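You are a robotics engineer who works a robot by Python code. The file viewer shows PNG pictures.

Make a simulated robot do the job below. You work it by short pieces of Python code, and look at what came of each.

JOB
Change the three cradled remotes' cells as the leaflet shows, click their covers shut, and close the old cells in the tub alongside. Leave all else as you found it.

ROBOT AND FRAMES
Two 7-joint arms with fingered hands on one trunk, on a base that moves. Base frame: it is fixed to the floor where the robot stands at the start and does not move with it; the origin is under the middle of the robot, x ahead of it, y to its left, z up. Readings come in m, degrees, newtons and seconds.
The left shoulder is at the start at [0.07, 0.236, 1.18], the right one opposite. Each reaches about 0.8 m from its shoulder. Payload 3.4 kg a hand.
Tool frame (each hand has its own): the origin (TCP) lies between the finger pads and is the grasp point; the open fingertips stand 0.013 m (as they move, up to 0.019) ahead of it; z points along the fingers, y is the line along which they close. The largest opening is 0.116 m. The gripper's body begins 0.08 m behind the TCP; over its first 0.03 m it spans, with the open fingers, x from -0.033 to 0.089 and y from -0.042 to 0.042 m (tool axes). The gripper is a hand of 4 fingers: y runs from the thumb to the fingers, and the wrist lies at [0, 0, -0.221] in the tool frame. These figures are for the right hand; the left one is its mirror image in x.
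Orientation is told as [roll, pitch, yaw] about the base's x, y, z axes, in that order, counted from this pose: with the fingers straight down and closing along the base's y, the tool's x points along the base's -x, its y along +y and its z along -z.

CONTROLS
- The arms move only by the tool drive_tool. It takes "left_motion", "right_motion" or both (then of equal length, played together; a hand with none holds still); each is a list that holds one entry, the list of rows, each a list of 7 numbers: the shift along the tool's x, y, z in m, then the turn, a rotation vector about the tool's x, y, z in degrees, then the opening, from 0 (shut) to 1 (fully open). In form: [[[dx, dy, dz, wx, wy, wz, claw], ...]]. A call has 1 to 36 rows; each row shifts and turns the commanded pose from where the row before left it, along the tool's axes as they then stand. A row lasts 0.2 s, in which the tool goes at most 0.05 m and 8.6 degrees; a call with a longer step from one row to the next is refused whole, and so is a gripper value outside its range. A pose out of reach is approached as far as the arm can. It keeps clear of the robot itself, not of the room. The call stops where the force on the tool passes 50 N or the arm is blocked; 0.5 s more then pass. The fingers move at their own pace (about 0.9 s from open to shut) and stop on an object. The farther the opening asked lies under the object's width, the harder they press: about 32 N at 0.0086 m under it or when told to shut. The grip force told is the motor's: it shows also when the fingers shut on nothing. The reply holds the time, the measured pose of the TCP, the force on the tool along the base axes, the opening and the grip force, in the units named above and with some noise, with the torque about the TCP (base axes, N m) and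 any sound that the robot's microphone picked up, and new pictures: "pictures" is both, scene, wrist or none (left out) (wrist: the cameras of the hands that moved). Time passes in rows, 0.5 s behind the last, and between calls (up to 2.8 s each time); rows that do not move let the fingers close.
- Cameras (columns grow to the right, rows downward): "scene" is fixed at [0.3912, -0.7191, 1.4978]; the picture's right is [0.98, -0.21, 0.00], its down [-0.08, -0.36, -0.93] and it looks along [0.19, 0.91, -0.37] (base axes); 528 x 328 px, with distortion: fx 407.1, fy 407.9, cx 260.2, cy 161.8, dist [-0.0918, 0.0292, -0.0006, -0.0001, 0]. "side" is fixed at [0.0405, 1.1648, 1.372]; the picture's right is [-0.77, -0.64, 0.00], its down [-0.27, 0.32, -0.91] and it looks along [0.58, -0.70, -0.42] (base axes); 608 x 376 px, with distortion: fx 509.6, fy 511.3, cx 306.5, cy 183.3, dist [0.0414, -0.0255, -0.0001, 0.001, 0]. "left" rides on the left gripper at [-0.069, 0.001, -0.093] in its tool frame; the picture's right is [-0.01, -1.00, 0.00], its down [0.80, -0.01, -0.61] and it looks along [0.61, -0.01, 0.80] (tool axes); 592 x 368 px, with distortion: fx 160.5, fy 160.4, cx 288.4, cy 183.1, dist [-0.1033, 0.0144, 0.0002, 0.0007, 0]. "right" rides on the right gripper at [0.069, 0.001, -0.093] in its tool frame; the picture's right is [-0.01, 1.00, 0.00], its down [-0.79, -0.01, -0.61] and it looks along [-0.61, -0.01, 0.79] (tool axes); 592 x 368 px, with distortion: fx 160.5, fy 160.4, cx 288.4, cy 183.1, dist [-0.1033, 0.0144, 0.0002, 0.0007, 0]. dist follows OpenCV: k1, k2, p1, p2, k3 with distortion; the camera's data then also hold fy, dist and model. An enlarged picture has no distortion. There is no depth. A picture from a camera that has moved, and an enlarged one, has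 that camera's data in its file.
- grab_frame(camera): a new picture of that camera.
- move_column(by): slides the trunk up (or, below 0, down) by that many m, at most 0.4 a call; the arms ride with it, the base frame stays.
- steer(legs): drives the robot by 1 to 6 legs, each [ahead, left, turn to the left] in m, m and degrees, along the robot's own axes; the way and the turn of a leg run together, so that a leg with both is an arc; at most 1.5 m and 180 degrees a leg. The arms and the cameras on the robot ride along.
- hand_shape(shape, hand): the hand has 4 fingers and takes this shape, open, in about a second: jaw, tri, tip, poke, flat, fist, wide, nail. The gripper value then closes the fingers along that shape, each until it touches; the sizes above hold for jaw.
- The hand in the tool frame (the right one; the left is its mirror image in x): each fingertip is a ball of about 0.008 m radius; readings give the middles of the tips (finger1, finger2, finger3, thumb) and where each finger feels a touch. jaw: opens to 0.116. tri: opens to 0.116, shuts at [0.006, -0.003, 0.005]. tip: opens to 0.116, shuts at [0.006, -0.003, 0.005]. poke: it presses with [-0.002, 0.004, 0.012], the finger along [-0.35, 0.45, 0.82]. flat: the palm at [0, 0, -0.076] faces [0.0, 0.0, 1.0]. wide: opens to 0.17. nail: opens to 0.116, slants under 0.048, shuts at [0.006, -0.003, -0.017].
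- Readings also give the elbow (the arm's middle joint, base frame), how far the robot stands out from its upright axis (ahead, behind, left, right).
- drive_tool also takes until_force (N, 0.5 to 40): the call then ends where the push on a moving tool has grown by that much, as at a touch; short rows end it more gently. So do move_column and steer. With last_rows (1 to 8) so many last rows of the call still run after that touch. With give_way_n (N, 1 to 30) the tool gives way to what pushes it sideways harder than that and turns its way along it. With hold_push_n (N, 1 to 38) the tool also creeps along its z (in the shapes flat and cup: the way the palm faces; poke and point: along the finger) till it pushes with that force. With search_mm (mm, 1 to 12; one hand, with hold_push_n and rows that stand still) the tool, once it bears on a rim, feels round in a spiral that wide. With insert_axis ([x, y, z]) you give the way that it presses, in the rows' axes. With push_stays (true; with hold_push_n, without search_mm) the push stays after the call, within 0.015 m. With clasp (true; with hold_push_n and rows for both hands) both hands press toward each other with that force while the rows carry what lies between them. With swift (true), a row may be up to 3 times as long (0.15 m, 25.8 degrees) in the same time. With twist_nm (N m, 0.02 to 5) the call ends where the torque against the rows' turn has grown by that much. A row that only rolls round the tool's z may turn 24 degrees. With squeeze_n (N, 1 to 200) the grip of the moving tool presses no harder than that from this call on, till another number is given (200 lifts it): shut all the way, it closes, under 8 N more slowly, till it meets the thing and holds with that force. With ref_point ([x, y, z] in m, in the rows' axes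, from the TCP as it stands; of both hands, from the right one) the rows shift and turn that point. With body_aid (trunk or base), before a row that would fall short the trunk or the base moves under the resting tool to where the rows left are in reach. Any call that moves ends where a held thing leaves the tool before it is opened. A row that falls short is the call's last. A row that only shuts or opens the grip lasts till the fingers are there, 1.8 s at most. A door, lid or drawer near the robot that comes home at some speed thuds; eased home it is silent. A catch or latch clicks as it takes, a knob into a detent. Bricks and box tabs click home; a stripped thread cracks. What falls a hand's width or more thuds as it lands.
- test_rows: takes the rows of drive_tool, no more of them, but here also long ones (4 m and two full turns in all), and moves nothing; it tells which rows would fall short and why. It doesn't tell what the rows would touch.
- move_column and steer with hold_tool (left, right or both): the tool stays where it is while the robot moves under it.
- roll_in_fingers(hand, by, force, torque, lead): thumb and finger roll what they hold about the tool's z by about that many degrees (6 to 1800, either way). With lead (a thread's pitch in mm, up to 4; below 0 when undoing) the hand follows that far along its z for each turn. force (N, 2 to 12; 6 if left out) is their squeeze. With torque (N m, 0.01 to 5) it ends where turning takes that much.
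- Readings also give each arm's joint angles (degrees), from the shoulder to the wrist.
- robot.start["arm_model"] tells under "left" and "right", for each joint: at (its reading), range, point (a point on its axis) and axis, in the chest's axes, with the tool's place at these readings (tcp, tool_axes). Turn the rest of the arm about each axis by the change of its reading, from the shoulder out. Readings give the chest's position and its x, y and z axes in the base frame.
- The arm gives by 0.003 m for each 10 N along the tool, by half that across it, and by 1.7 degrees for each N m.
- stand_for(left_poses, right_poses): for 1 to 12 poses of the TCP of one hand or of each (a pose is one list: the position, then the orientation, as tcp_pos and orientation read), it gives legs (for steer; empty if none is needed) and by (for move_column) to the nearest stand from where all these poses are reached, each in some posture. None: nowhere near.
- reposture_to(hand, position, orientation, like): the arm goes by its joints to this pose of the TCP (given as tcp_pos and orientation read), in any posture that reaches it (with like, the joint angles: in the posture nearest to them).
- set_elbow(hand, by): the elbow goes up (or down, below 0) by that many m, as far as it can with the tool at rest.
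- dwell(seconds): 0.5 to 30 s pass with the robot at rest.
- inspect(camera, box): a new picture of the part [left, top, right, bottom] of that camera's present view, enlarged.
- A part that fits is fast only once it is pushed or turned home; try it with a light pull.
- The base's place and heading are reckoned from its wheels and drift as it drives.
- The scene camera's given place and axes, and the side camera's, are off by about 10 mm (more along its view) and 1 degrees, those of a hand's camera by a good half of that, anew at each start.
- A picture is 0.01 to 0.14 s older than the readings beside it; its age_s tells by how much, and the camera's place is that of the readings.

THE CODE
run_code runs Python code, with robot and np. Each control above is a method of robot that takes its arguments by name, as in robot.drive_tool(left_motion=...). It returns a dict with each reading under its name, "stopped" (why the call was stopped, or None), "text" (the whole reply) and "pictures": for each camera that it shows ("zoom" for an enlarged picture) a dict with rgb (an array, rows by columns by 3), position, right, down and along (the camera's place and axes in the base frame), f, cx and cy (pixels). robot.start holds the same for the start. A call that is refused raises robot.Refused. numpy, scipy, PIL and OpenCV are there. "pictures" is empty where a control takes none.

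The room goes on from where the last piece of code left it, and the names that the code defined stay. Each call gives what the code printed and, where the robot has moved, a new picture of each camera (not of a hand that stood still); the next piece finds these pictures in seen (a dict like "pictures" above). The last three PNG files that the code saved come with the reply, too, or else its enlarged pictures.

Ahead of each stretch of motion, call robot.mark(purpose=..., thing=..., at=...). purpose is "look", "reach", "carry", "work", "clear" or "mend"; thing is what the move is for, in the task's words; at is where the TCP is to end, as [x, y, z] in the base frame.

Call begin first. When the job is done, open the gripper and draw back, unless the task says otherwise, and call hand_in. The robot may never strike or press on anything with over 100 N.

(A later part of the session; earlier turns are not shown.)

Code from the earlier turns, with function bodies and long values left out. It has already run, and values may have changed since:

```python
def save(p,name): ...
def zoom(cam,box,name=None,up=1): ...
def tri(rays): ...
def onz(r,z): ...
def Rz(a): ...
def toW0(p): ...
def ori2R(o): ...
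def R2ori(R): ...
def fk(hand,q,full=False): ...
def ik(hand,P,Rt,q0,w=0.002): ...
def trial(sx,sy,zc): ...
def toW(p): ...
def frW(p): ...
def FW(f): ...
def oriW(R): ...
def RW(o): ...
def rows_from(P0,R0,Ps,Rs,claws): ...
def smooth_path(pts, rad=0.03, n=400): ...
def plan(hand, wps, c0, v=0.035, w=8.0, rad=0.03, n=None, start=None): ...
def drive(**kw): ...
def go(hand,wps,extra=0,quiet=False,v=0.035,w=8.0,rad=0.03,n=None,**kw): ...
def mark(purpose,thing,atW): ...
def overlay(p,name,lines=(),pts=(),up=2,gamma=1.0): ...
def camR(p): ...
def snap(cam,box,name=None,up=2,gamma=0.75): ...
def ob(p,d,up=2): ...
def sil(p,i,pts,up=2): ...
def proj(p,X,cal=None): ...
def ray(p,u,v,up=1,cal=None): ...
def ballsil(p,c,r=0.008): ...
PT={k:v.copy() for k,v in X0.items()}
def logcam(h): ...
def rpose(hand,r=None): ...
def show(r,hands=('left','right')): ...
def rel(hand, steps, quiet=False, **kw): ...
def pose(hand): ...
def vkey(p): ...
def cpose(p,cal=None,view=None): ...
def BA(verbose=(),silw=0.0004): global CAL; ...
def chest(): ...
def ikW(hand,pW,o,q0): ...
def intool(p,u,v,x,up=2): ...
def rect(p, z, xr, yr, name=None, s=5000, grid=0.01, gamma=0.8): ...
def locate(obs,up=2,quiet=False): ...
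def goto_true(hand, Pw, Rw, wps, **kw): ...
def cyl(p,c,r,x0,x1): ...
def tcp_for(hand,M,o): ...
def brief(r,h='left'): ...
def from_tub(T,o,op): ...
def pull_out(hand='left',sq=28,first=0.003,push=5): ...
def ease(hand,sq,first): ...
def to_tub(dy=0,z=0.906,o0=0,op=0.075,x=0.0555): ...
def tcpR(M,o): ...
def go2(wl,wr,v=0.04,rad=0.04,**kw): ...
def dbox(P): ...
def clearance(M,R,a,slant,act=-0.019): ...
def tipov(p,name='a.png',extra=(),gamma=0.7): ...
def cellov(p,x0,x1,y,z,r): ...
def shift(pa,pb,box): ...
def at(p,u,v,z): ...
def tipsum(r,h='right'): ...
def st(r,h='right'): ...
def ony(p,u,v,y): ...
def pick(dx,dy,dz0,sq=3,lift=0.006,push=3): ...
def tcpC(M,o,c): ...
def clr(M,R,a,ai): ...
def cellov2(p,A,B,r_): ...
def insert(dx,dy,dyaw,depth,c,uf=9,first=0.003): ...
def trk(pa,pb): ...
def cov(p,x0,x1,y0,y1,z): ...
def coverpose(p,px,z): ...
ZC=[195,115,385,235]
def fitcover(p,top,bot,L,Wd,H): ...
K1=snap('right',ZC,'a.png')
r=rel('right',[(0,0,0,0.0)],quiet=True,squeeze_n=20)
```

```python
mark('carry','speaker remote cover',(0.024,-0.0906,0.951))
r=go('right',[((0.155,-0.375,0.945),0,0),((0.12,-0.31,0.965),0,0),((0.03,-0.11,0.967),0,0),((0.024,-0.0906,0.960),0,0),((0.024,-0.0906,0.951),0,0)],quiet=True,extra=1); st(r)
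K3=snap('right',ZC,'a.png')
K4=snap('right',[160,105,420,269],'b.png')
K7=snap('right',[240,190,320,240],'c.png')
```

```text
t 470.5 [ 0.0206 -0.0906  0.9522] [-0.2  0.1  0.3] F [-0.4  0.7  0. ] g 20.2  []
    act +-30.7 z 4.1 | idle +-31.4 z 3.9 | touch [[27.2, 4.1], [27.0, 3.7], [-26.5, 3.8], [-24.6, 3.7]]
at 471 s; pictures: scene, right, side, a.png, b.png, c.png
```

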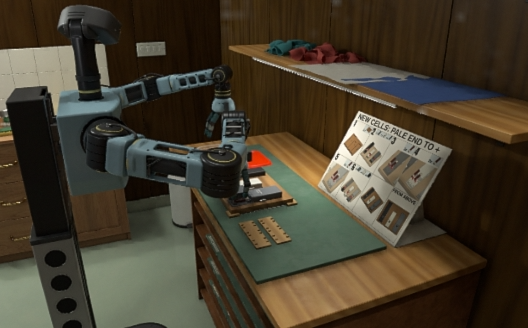

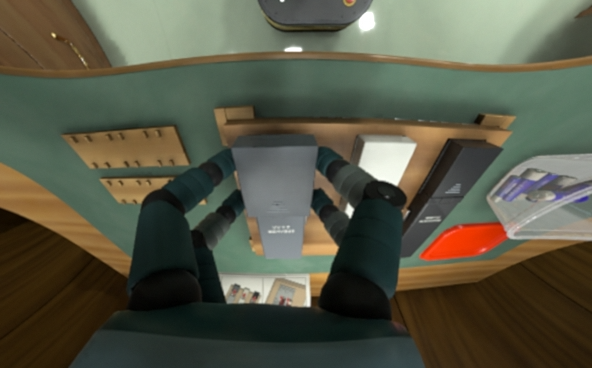

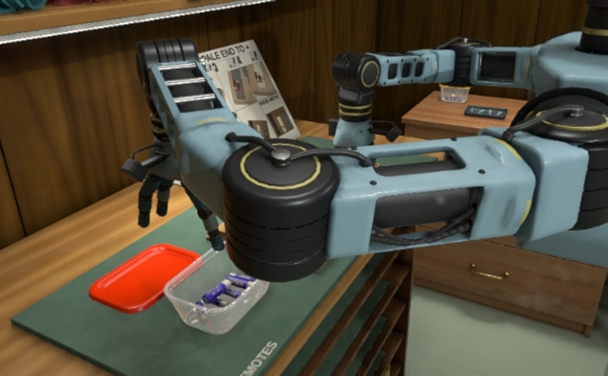

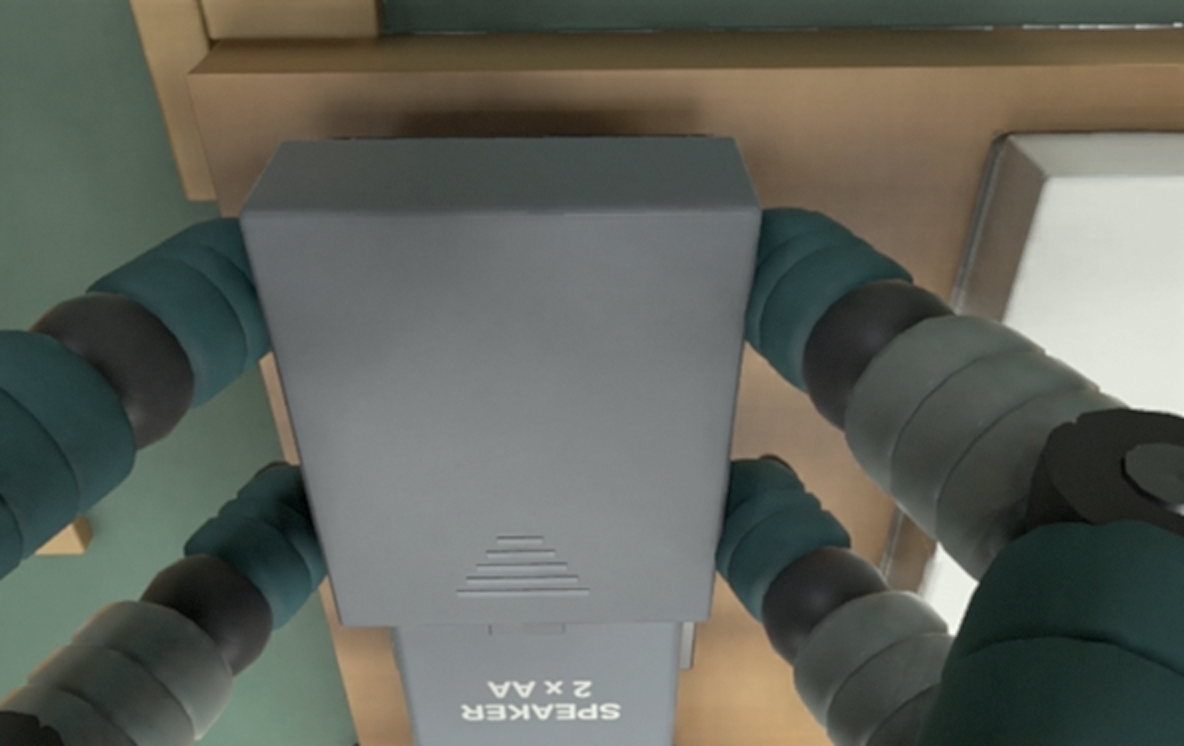

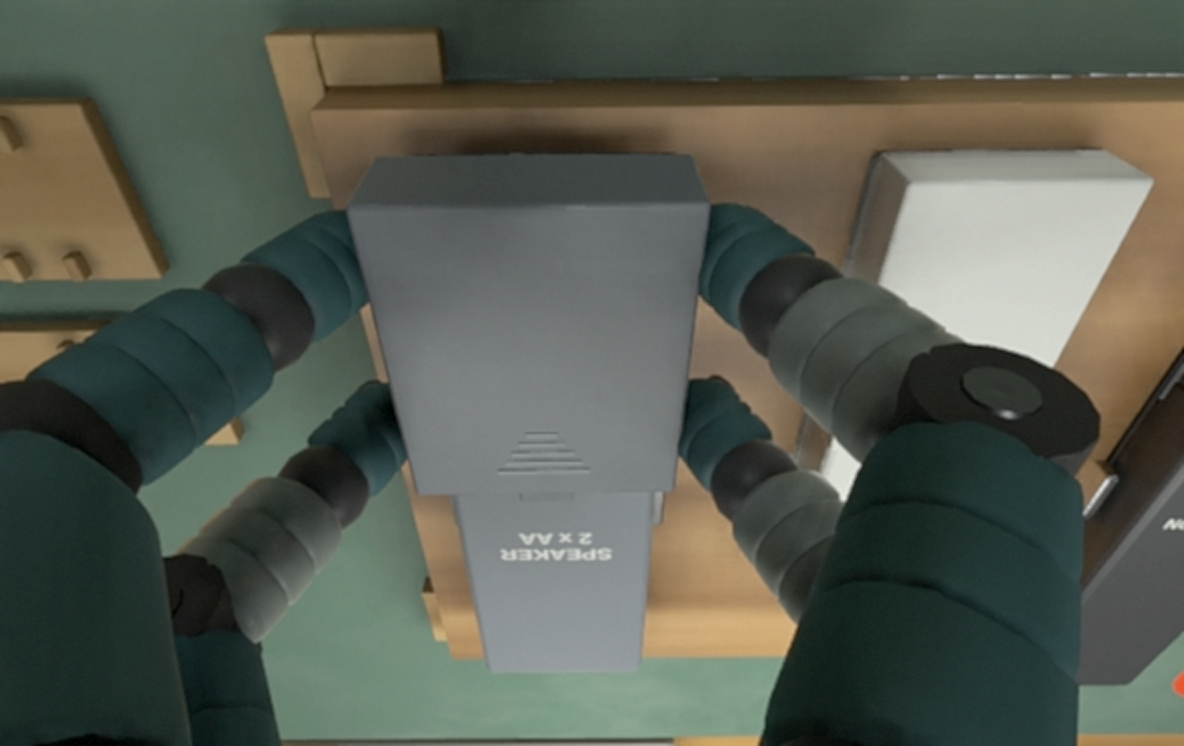

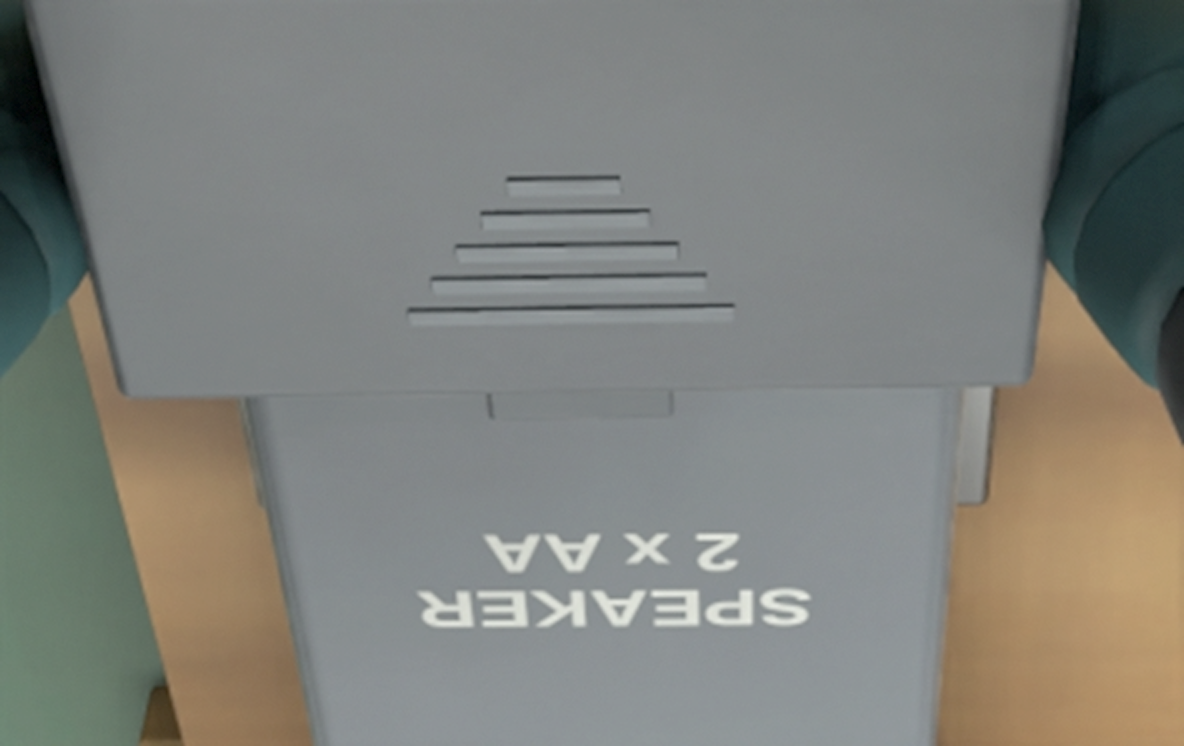

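```python
Pw,Rw=locate([(K4,{'sp_fl':(640,670),'sp_fr':(490,672),'cr_nr':(311,110),'cr_fr':(451,659),'tv_fl':(1131,683)}),(K3,{'cr_nr':(189,74)})])
cpose(K7)
fc=fitcover(K3,[(239,213),(762,207),(341,626),(709,620)],[(283,141),(735,137)],0.063,0.052,0.018)
print(at(K7,122,396,fc[2]),at(K7,1030,383,fc[2]),at(K7,252,400,0.9345),at(K7,960,390,0.9345),at(K7,313,740,0.9345),at(K7,938,740,0.9345))
print({k:toW(v).round(4) for k,v in PT.items() if k.startswith('sp')})
```

```text
shift mm [ 1.1  -0.9  -0.22] rot [0.15 0.05 0.04] res [ 0.   0.3 -0.4 -0.8 -0.1  0.1  2.6 -0.9 -0.2  1.2 -0.3  0. ] 
 true tcp [ 0.0216 -0.0912  0.9518] ori [-0.15  0.09  0.32]
centre [ 0.0214 -0.0903  0.9562] yaw,roll,pitch [-0.33 -0.8   0.65] res [ 0.3 -1.4 -0.6 -0.1  0.3 -0.6  0.9  0.2 -1.3  0.9  0.6  1.2]
[ 0.0529 -0.1165  0.9562] [ 0.0524 -0.0647  0.9562] [ 0.079  -0.1159  0.9345] [ 0.0785 -0.0654  0.9345] [ 0.1216 -0.1164  0.9345] [ 0.1222 -0.0648  0.9345]
{'sp_nl': array([-0.0003, -0.0646,  0.9354]), 'sp_nr': array([-0.0003, -0.1165,  0.9353]), 'sp_fl': array([ 0.1673, -0.0651,  0.935 ]), 'sp_fr': array([ 0.1669, -0.1155,  0.9348]), 'sp_sl': array([ 0.0626, -0.0647,  0.9354]), 'sp_sr': array([ 0.0629, -0.1165,  0.9352]), 'sp_pl': array([-0.0014, -0.0638,  0.914 ]), 'sp_pr': array([-0.0012, -0.1176,  0.9139]), 'sp_Lm': array([ 0.0572, -0.0789,  0.9248]), 'sp_Lp': array([ 0.0115, -0.0894,  0.92  ]), 'sp_Rm': array([ 0.0116, -0.1133,  0.92  ]), 'sp_Rp': array([ 0.0564, -0.1025,  0.9248]), 'sp_bl': array([ 0.0632, -0.0642,  0.9355]), 'sp_br': array([ 0.0635, -0.1164,  0.9354]), 'sp_wnl': array([ 0.0038, -0.0677,  0.9252]), 'sp_wnr': array([ 0.0038, -0.1139,  0.9251])}
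at 471 s; pictures: none, as the robot has not moved
```

```python
r=insert(0.0005,0.0,0.25,0.0218,[0,0,0],uf=4)
K3=snap('right',ZC,'a.png')
K7=snap('right',[240,190,320,240],'c.png')
```

```text
t 473.5 [ 0.0232 -0.0929  0.9304] [-0.1  0.1  0.3] F [0.8 0.7 1.3] g 20.5  []
    act +-30.7 z 4.1 | idle +-31.4 z 3.9 | touch [[27.0, 4.2], [26.7, 3.6], [-25.9, 4.3], [-24.8, 4.0]]
at 474 s; pictures: scene, right, side, a.png, c.png
```

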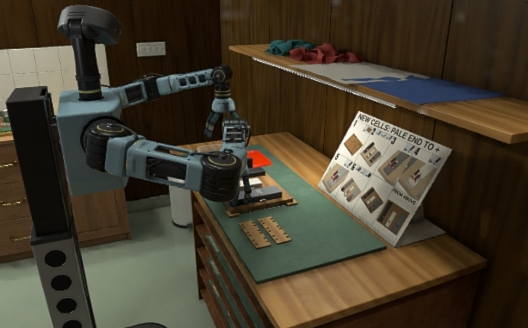

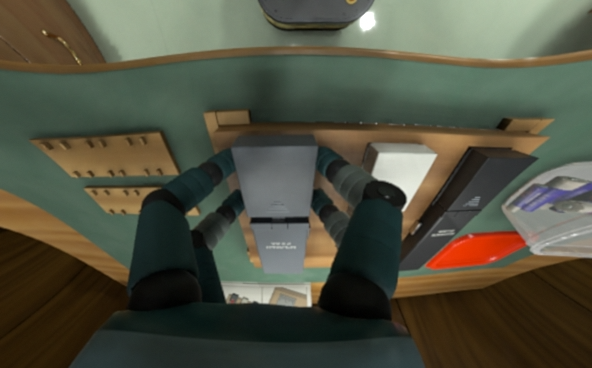

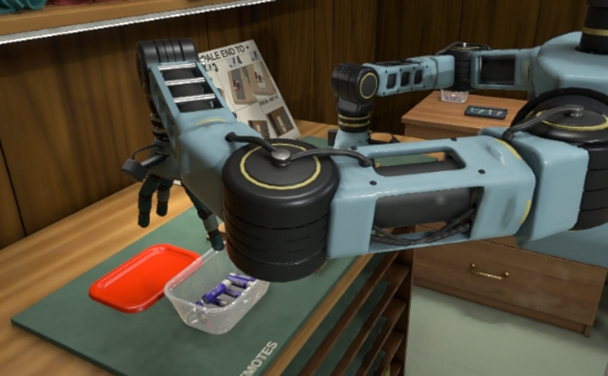

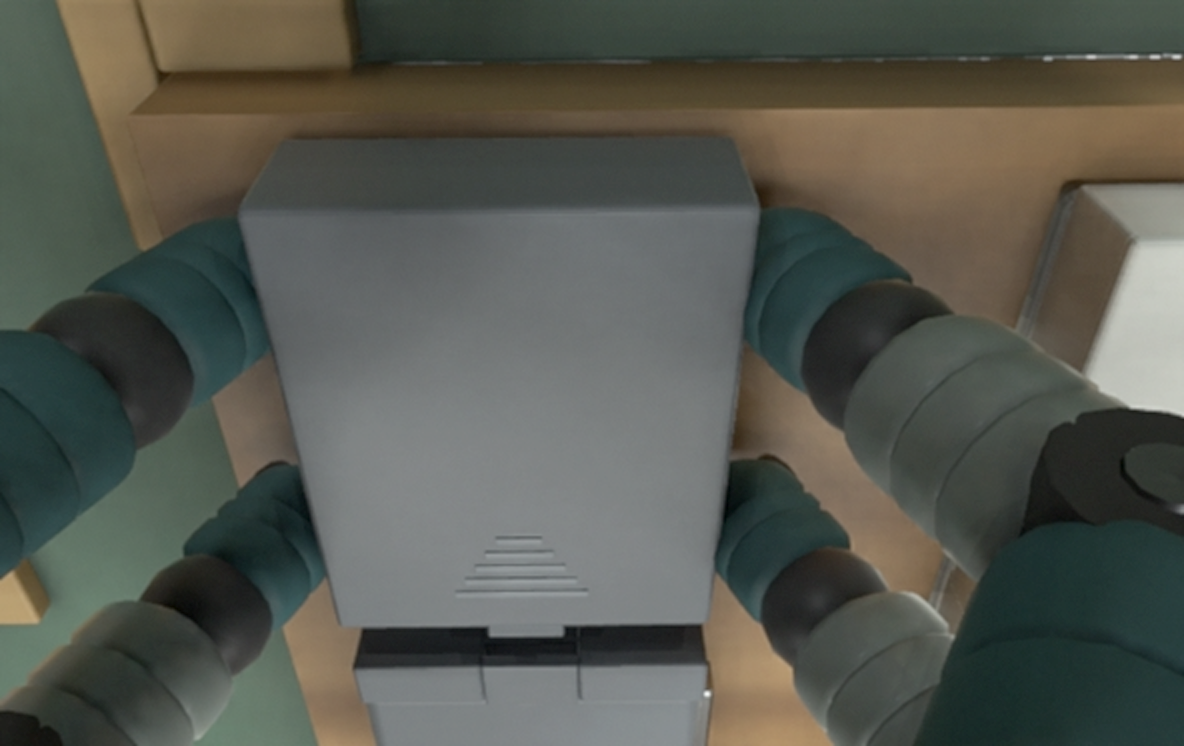

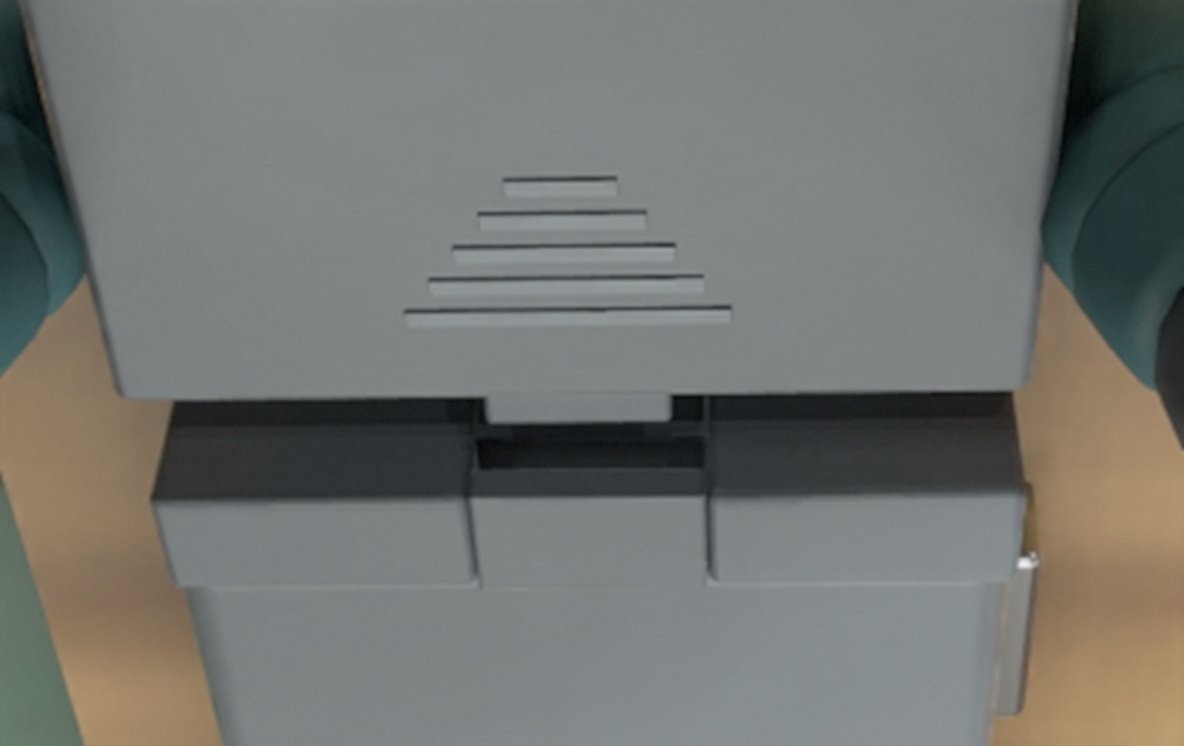

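```python
Pw,Rw=locate([(K7,{'sp_bl':(1026,491),'sp_br':(151,499)}),(K3,{'cr_nr':(131,114),'fan_pr':(1063,184)})])
fc=fitcover(K3,[(239,213),(762,207),(340,627),(708,622)],[(283,141),(735,137)],0.063,0.052,0.018)
print(at(K7,118,399,fc[2]),at(K7,1027,388,fc[2]),at(K7,151,499,0.9355),at(K7,1026,491,0.9355))
```

```text
shift mm [0.   0.33 0.56] rot [-0.07  0.04  0.17] res [ 1.9  0.2 -0.4 -0.9 -1.4  1.  -0.8  0.4] 
 true tcp [ 0.0232 -0.0915  0.9307] ori [-0.24  0.08  0.44]
centre [ 0.023  -0.0906  0.9353] yaw,roll,pitch [-0.29 -0.88  0.45] res [-0.  -1.9 -0.6  0.2  0.2 -0.6  1.5 -0.3 -1.4  0.9  0.6  1.9]
[ 0.0548 -0.1169  0.9353] [ 0.0542 -0.065   0.9353] [ 0.0636 -0.1164  0.9355] [ 0.0632 -0.0644  0.9355]
at 474 s; pictures: none, as the robot has not moved
```

```python
mark('work','speaker remote cover',(0.0325,-0.091,0.930))
r=rel('right',[(0.002,0.0003,-0.0002),(0.002,0.0003,-0.0002),(0.0016,0,0)]+[(0.0011,0,0)]*6,quiet=True,until_force=12); st(r)
K7=snap('right',[240,190,320,240],'b.png')
K5=snap('right',ZC,'a.png')
```

```text
t 475.6 [ 0.0323 -0.0916  0.931 ] [-0.2  0.1  0.4] F [-8.3 -1.8  1.8] g 19.4  ['heard: snap']
    act +-30.7 z 4.1 | idle +-31.4 z 3.9 | touch [[27.2, 4.1], [25.7, 4.1], [-25.8, 4.0], [-26.2, 4.0]]
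at 476 s; pictures: scene, right, side, b.png, a.png
```

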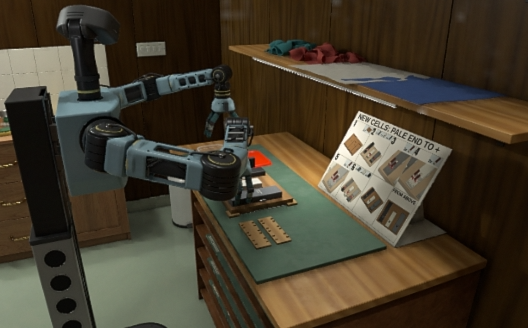

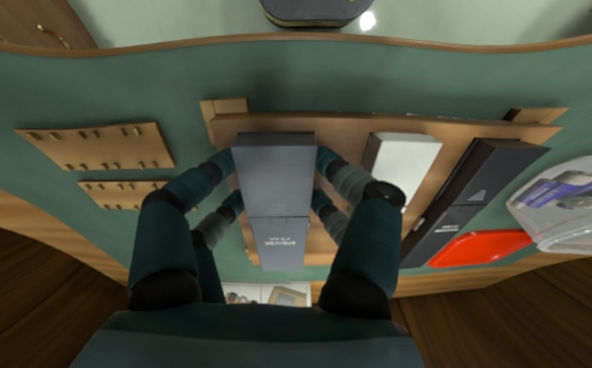

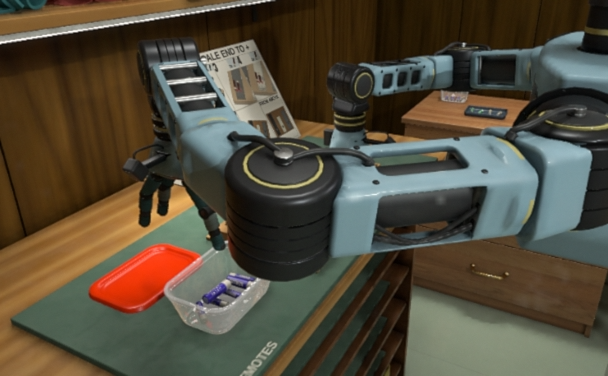

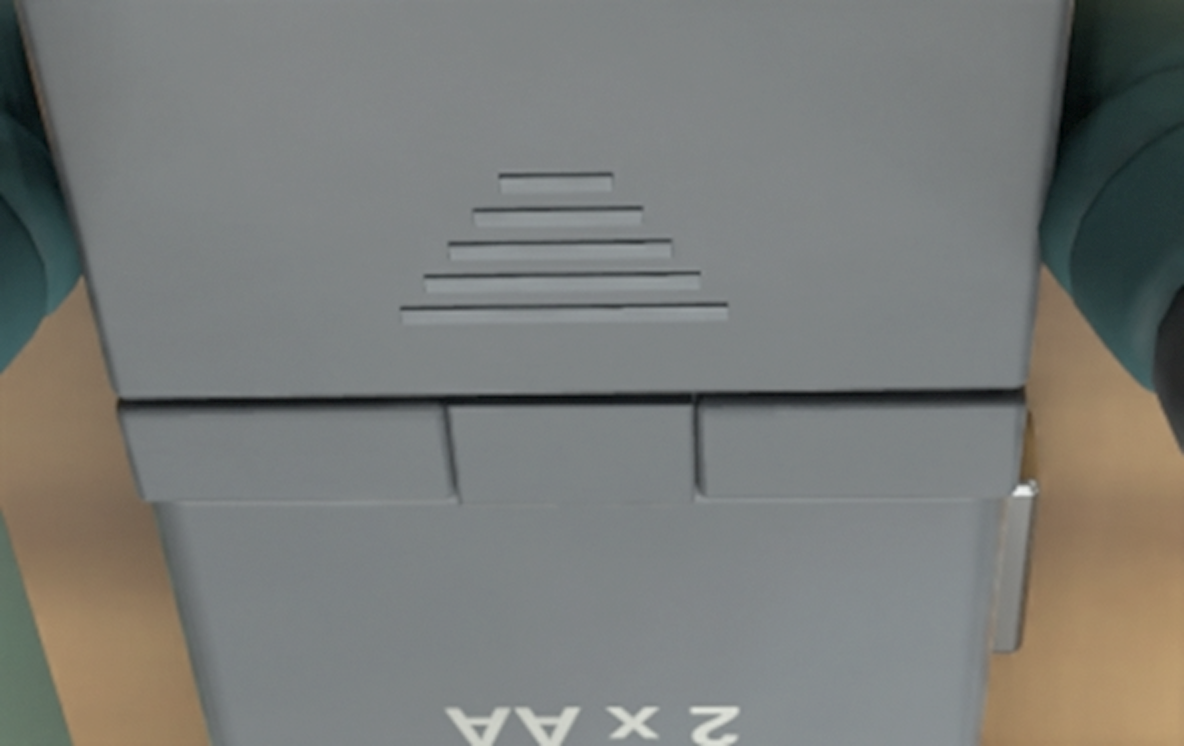

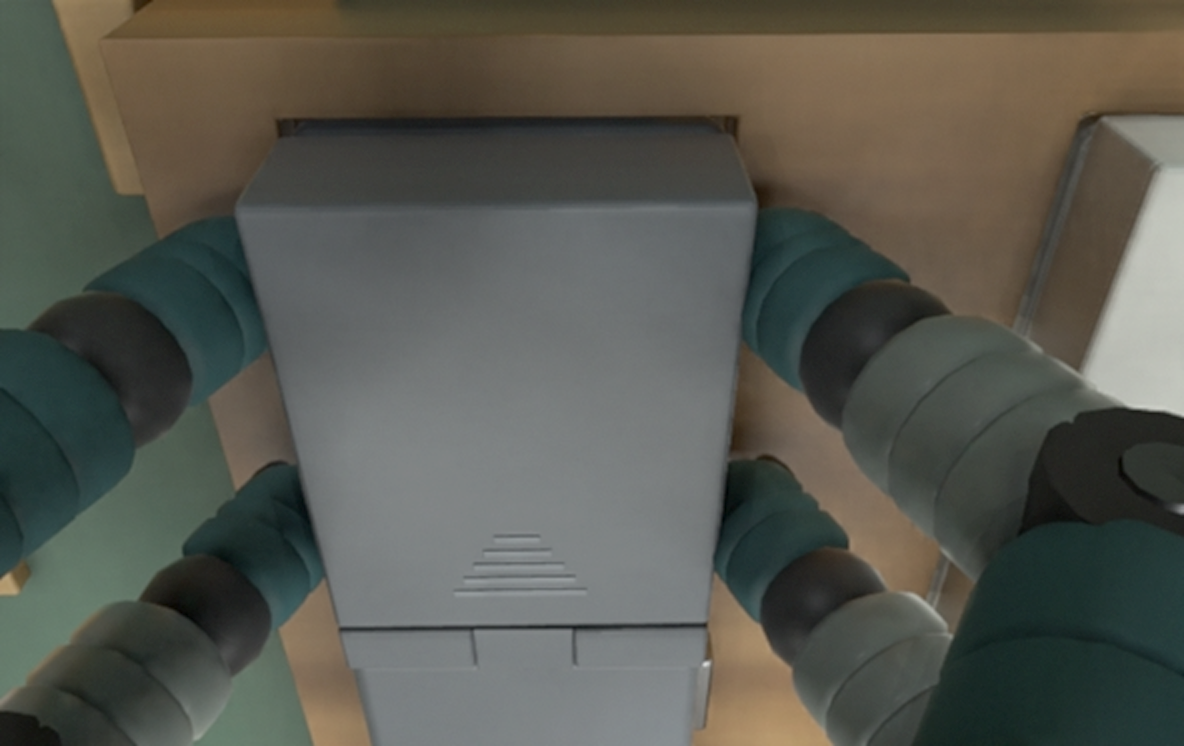

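```python
r=rel('right',[(-0.0014,-0.0003,0),(-0.0014,0,0),(-0.0010,0,0),(0,0,0),(0,0,0)],quiet=True); st(r)
K7=snap('right',[240,190,320,240],'b.png')
```

```text
t 476.7 [ 0.0313 -0.0922  0.9307] [-0.2 -0.1  0.4] F [-0.1 -0.8  1.2] g 20.6  []
    act +-30.7 z 4.1 | idle +-31.4 z 3.9 | touch [[27.1, 4.2], [25.1, 3.8], [-26.4, 3.9], [-26.0, 4.2]]
at 477 s; pictures: scene, side, b.png
```

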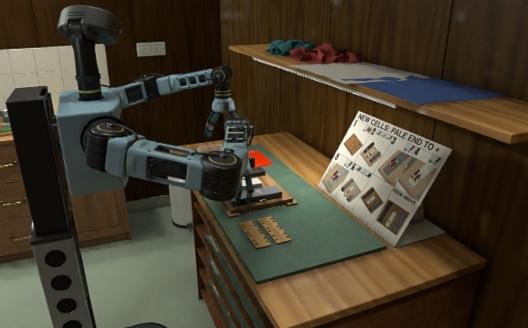

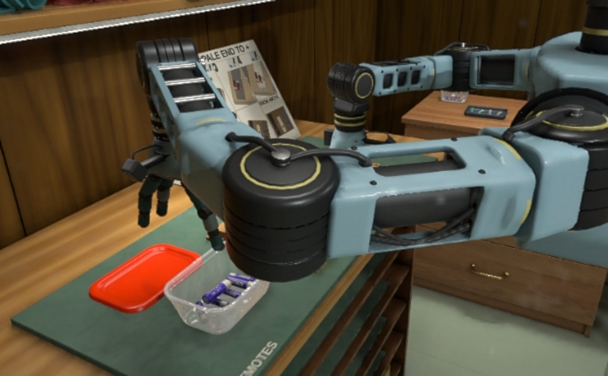

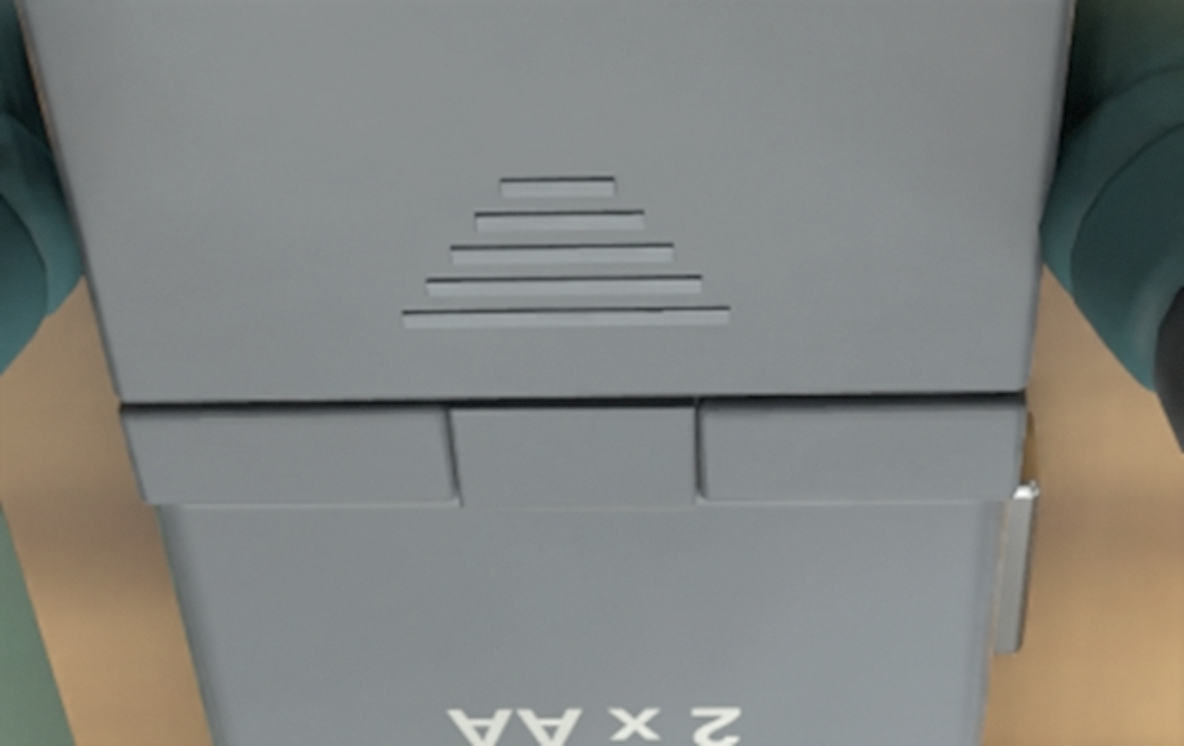

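```python
r=rel('right',[(-0.0008,0,0),(0,0,0),(0,0,0)],quiet=True); st(r)
K7=snap('right',[240,190,320,240],'b.png')
```

```text
t 477.4 [ 0.0311 -0.0921  0.9308] [-0.2 -0.1  0.4] F [ 2.8 -0.4  1.7] g 20.2  []
    act +-30.7 z 4.1 | idle +-31.4 z 3.9 | touch [[27.5, 3.9], [25.2, 3.6], [-26.0, 3.7], [-26.5, 4.2]]
at 477 s; pictures: scene, side, b.png
```

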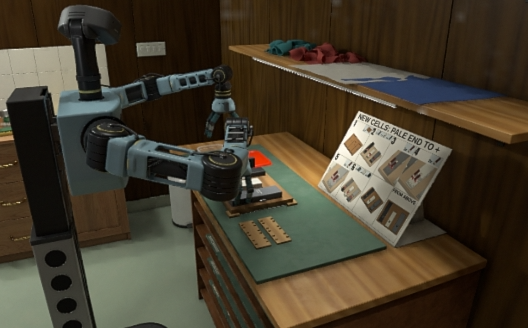

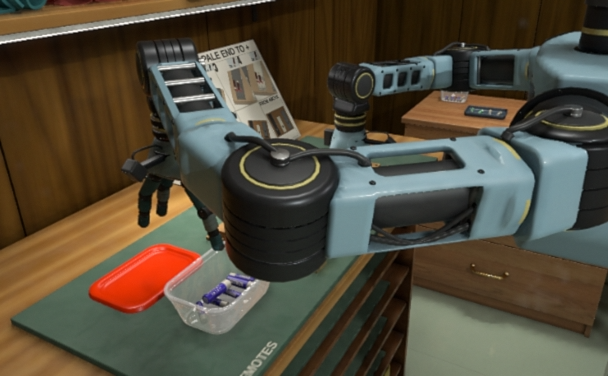

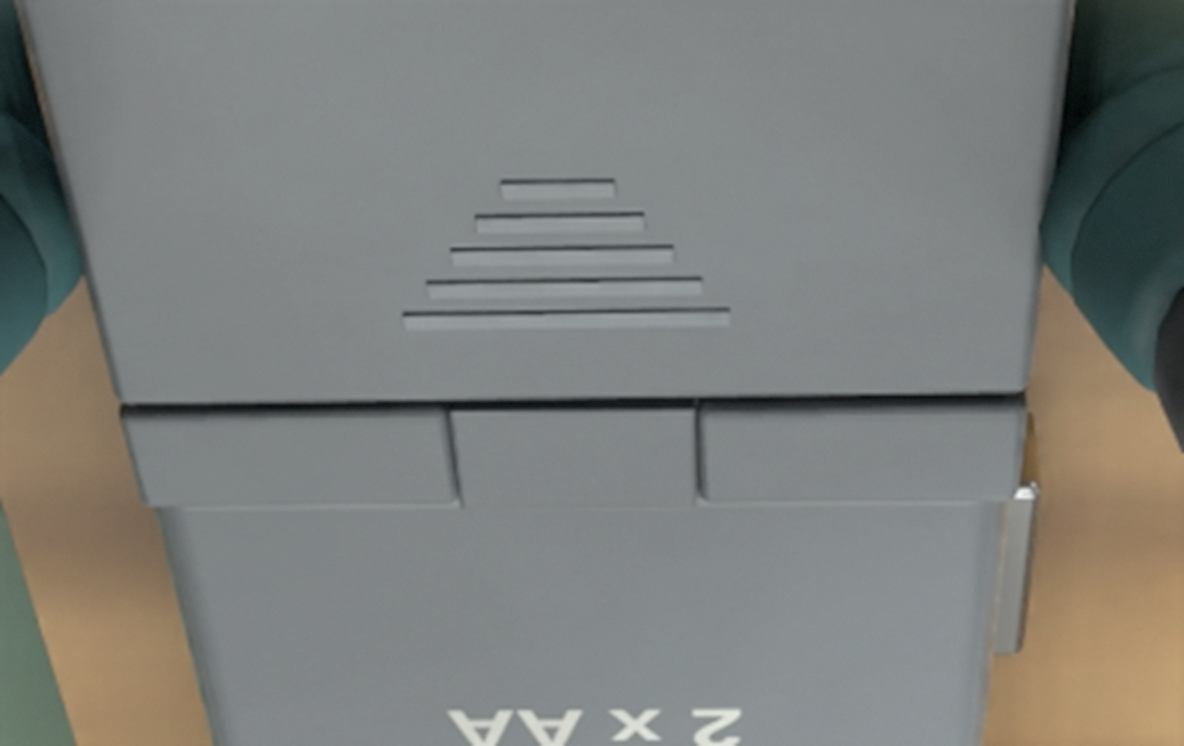

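```python
mark('clear','speaker remote cover',(0.031,-0.091,0.956))
r=rel('right',[(0.0013,0,0,0.0),(0,0,0,0.0),(0,0,0,0.6),(0,0,0.001,0.6),(0,0,0.012,0.6),(0,0.002,0.012,0.6)],quiet=True); st(r)
mark('mend','fan remote cover',(0.026,-0.0006,0.95))
r=go('right',[((0.029,-0.06,0.961),0,0.58),((0.026,-0.0006,0.958),0,0.56),((0.026,-0.0006,0.949),0,0.56)],quiet=True,extra=1); st(r)
K3=snap('right',ZC,'a.png')
K4=snap('right',[160,105,420,269],'b.png')
pl=snap('left',[230,215,320,275],'c.png')
```

```text
t 480.0 [ 0.0315 -0.0887  0.9546] [-0.3  0.   0.3] F [-0.4 -0.8  0.1] g 0.1  []
    act +-42.4 z 4.9 | idle +-43.1 z 4.0 | touch [None, None, None, None]
t 481.5 [ 0.0254 -0.0009  0.9494] [ 0.1 -0.   0.3] F [ 0.2 -0.6  0.4] g 0.1  []
    act +-41.1 z 4.8 | idle +-41.0 z 4.3 | touch [None, None, None, None]
at 482 s; pictures: scene, right, side, a.png, b.png, c.png
```

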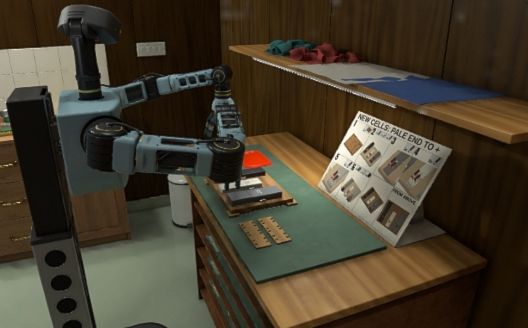

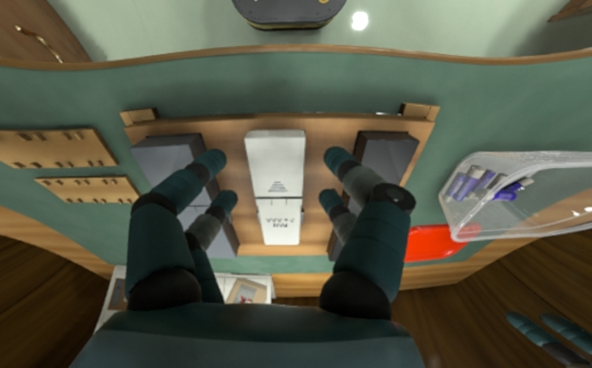

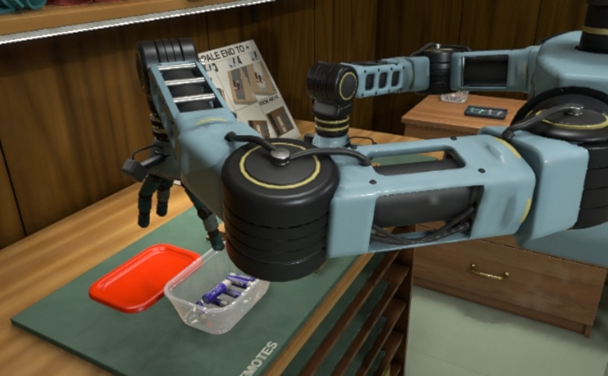

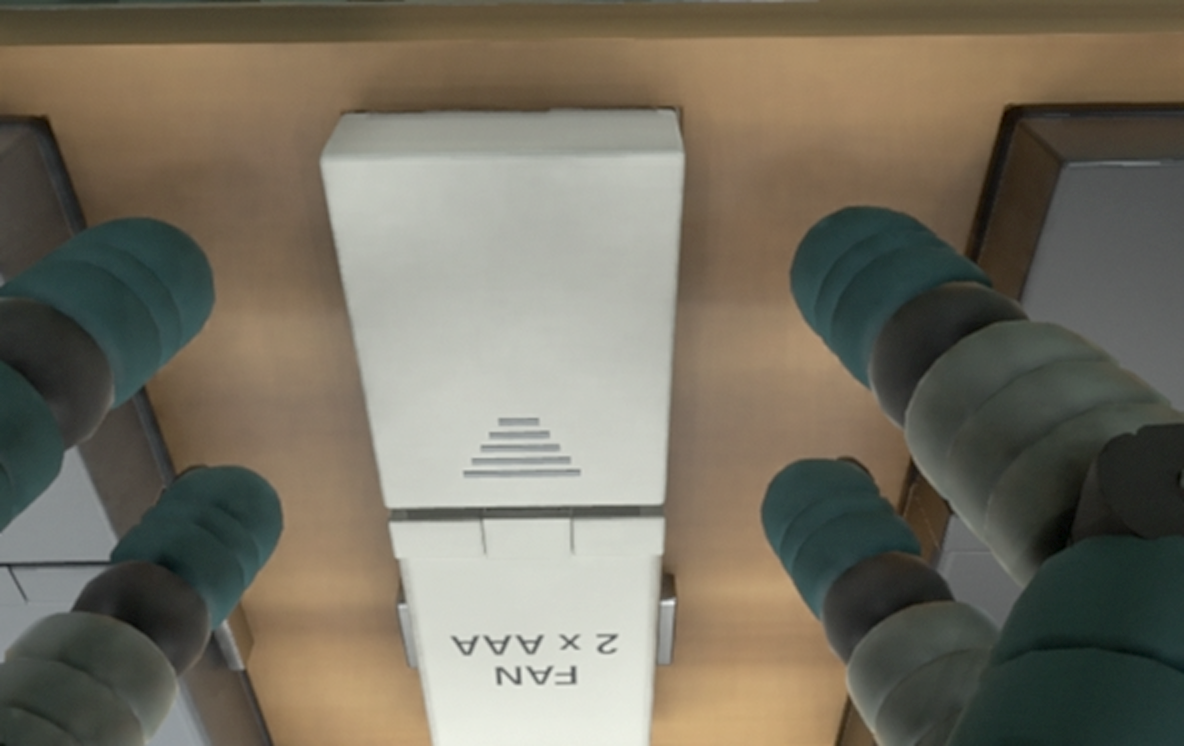

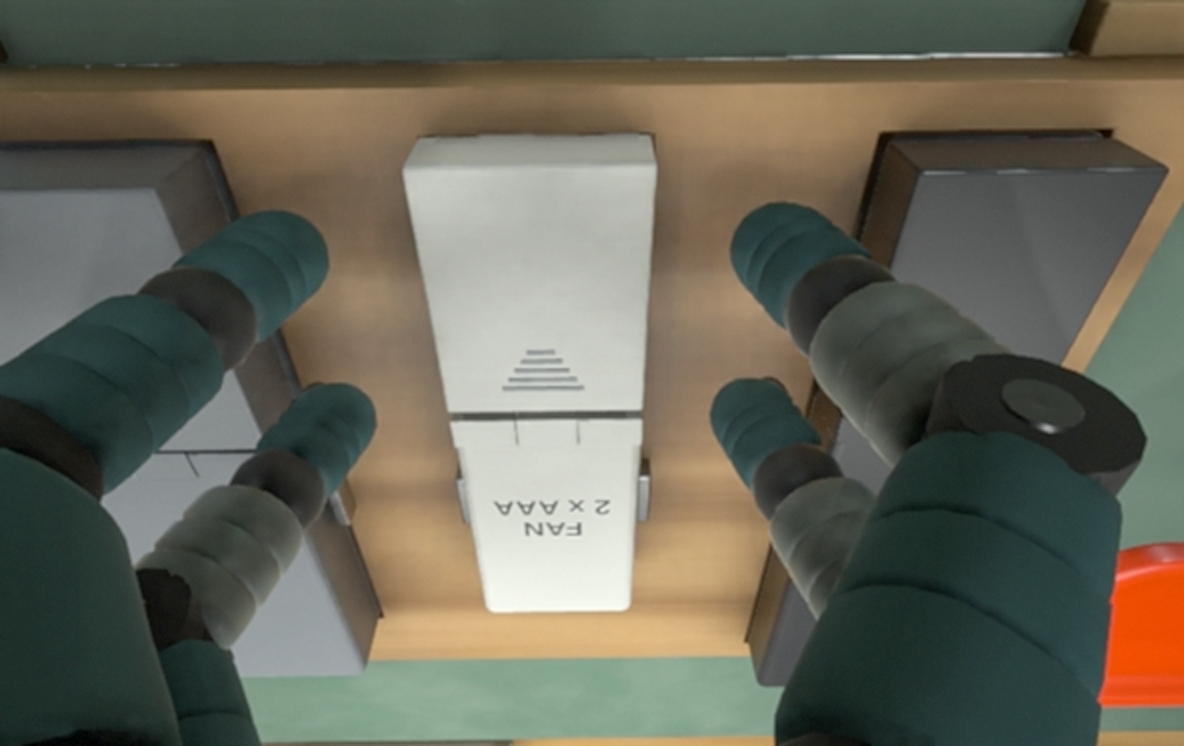

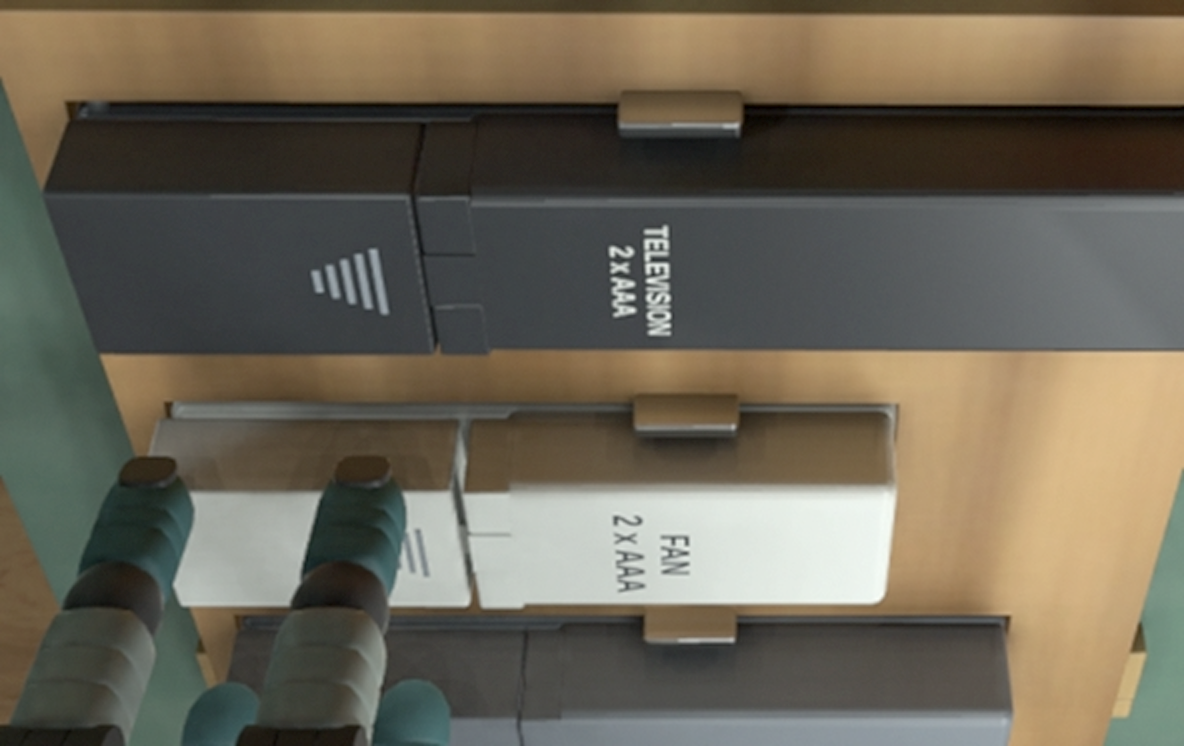

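```python
Pw,Rw=locate([(K4,{'fan_fl':(630,609),'fan_fr':(487,612),'tv_pr':(882,132),'sp_pl':(213,140),'sp_fl':(362,675),'tv_pl':(1112,130)}),(K3,{'fan_bl':(665,517),'fan_br':(389,522)})])
dy=-0.0007-Pw[1]; dx=0.0265-Pw[0]; dz=0.9302-Pw[2]; print(dx,dy,dz)
r=rel('right',[(dx/2,dy/2,-0.007,0.54),(dx/2,dy/2,-0.007,0.5),(0,0,dz+0.014,0.48),(0,0,0,0.48)],quiet=True,squeeze_n=20); st(r)
r=rel('right',[(0,0,0,0.0)],quiet=True,squeeze_n=20); st(r)
K7=snap('right',[240,190,320,240],'b.png')
K5=snap('right',ZC,'a.png')
```

```text
shift mm [ 0.64  0.37 -1.28] rot [0.09 0.04 0.02] res [ 0.3  0.7 -0.2 -0.4 -1.3  0.4 -0.1 -0.3  0.9 -0.5  0.7  0.   0.   0.5 -0.  -0.5] 
 true tcp [ 0.0262 -0.0007  0.9491] ori [0.12 0.02 0.31]
0.00032438560735388935 -4.117390204596042e-05 -0.01886405532475466
t 482.6 [ 0.0263 -0.0021  0.931 ] [ 0.1 -0.1  0.3] F [-0.1  0.1 -0.5] g 0.1  []
    act +-35.9 z 4.7 | idle +-35.6 z 4.7 | touch [None, None, None, None]
t 483.9 [ 0.0265 -0.0021  0.931 ] [ 0.1 -0.1  0.3] F [ 0.6  0.4 -0.1] g 20.4  []
    act +-27.1 z 5.2 | idle +-27.1 z 4.3 | touch [[22.9, 5.3], [23.5, 4.9], [-22.1, 5.5], [-21.1, 3.7]]
at 484 s; pictures: scene, right, side, b.png, a.png
```

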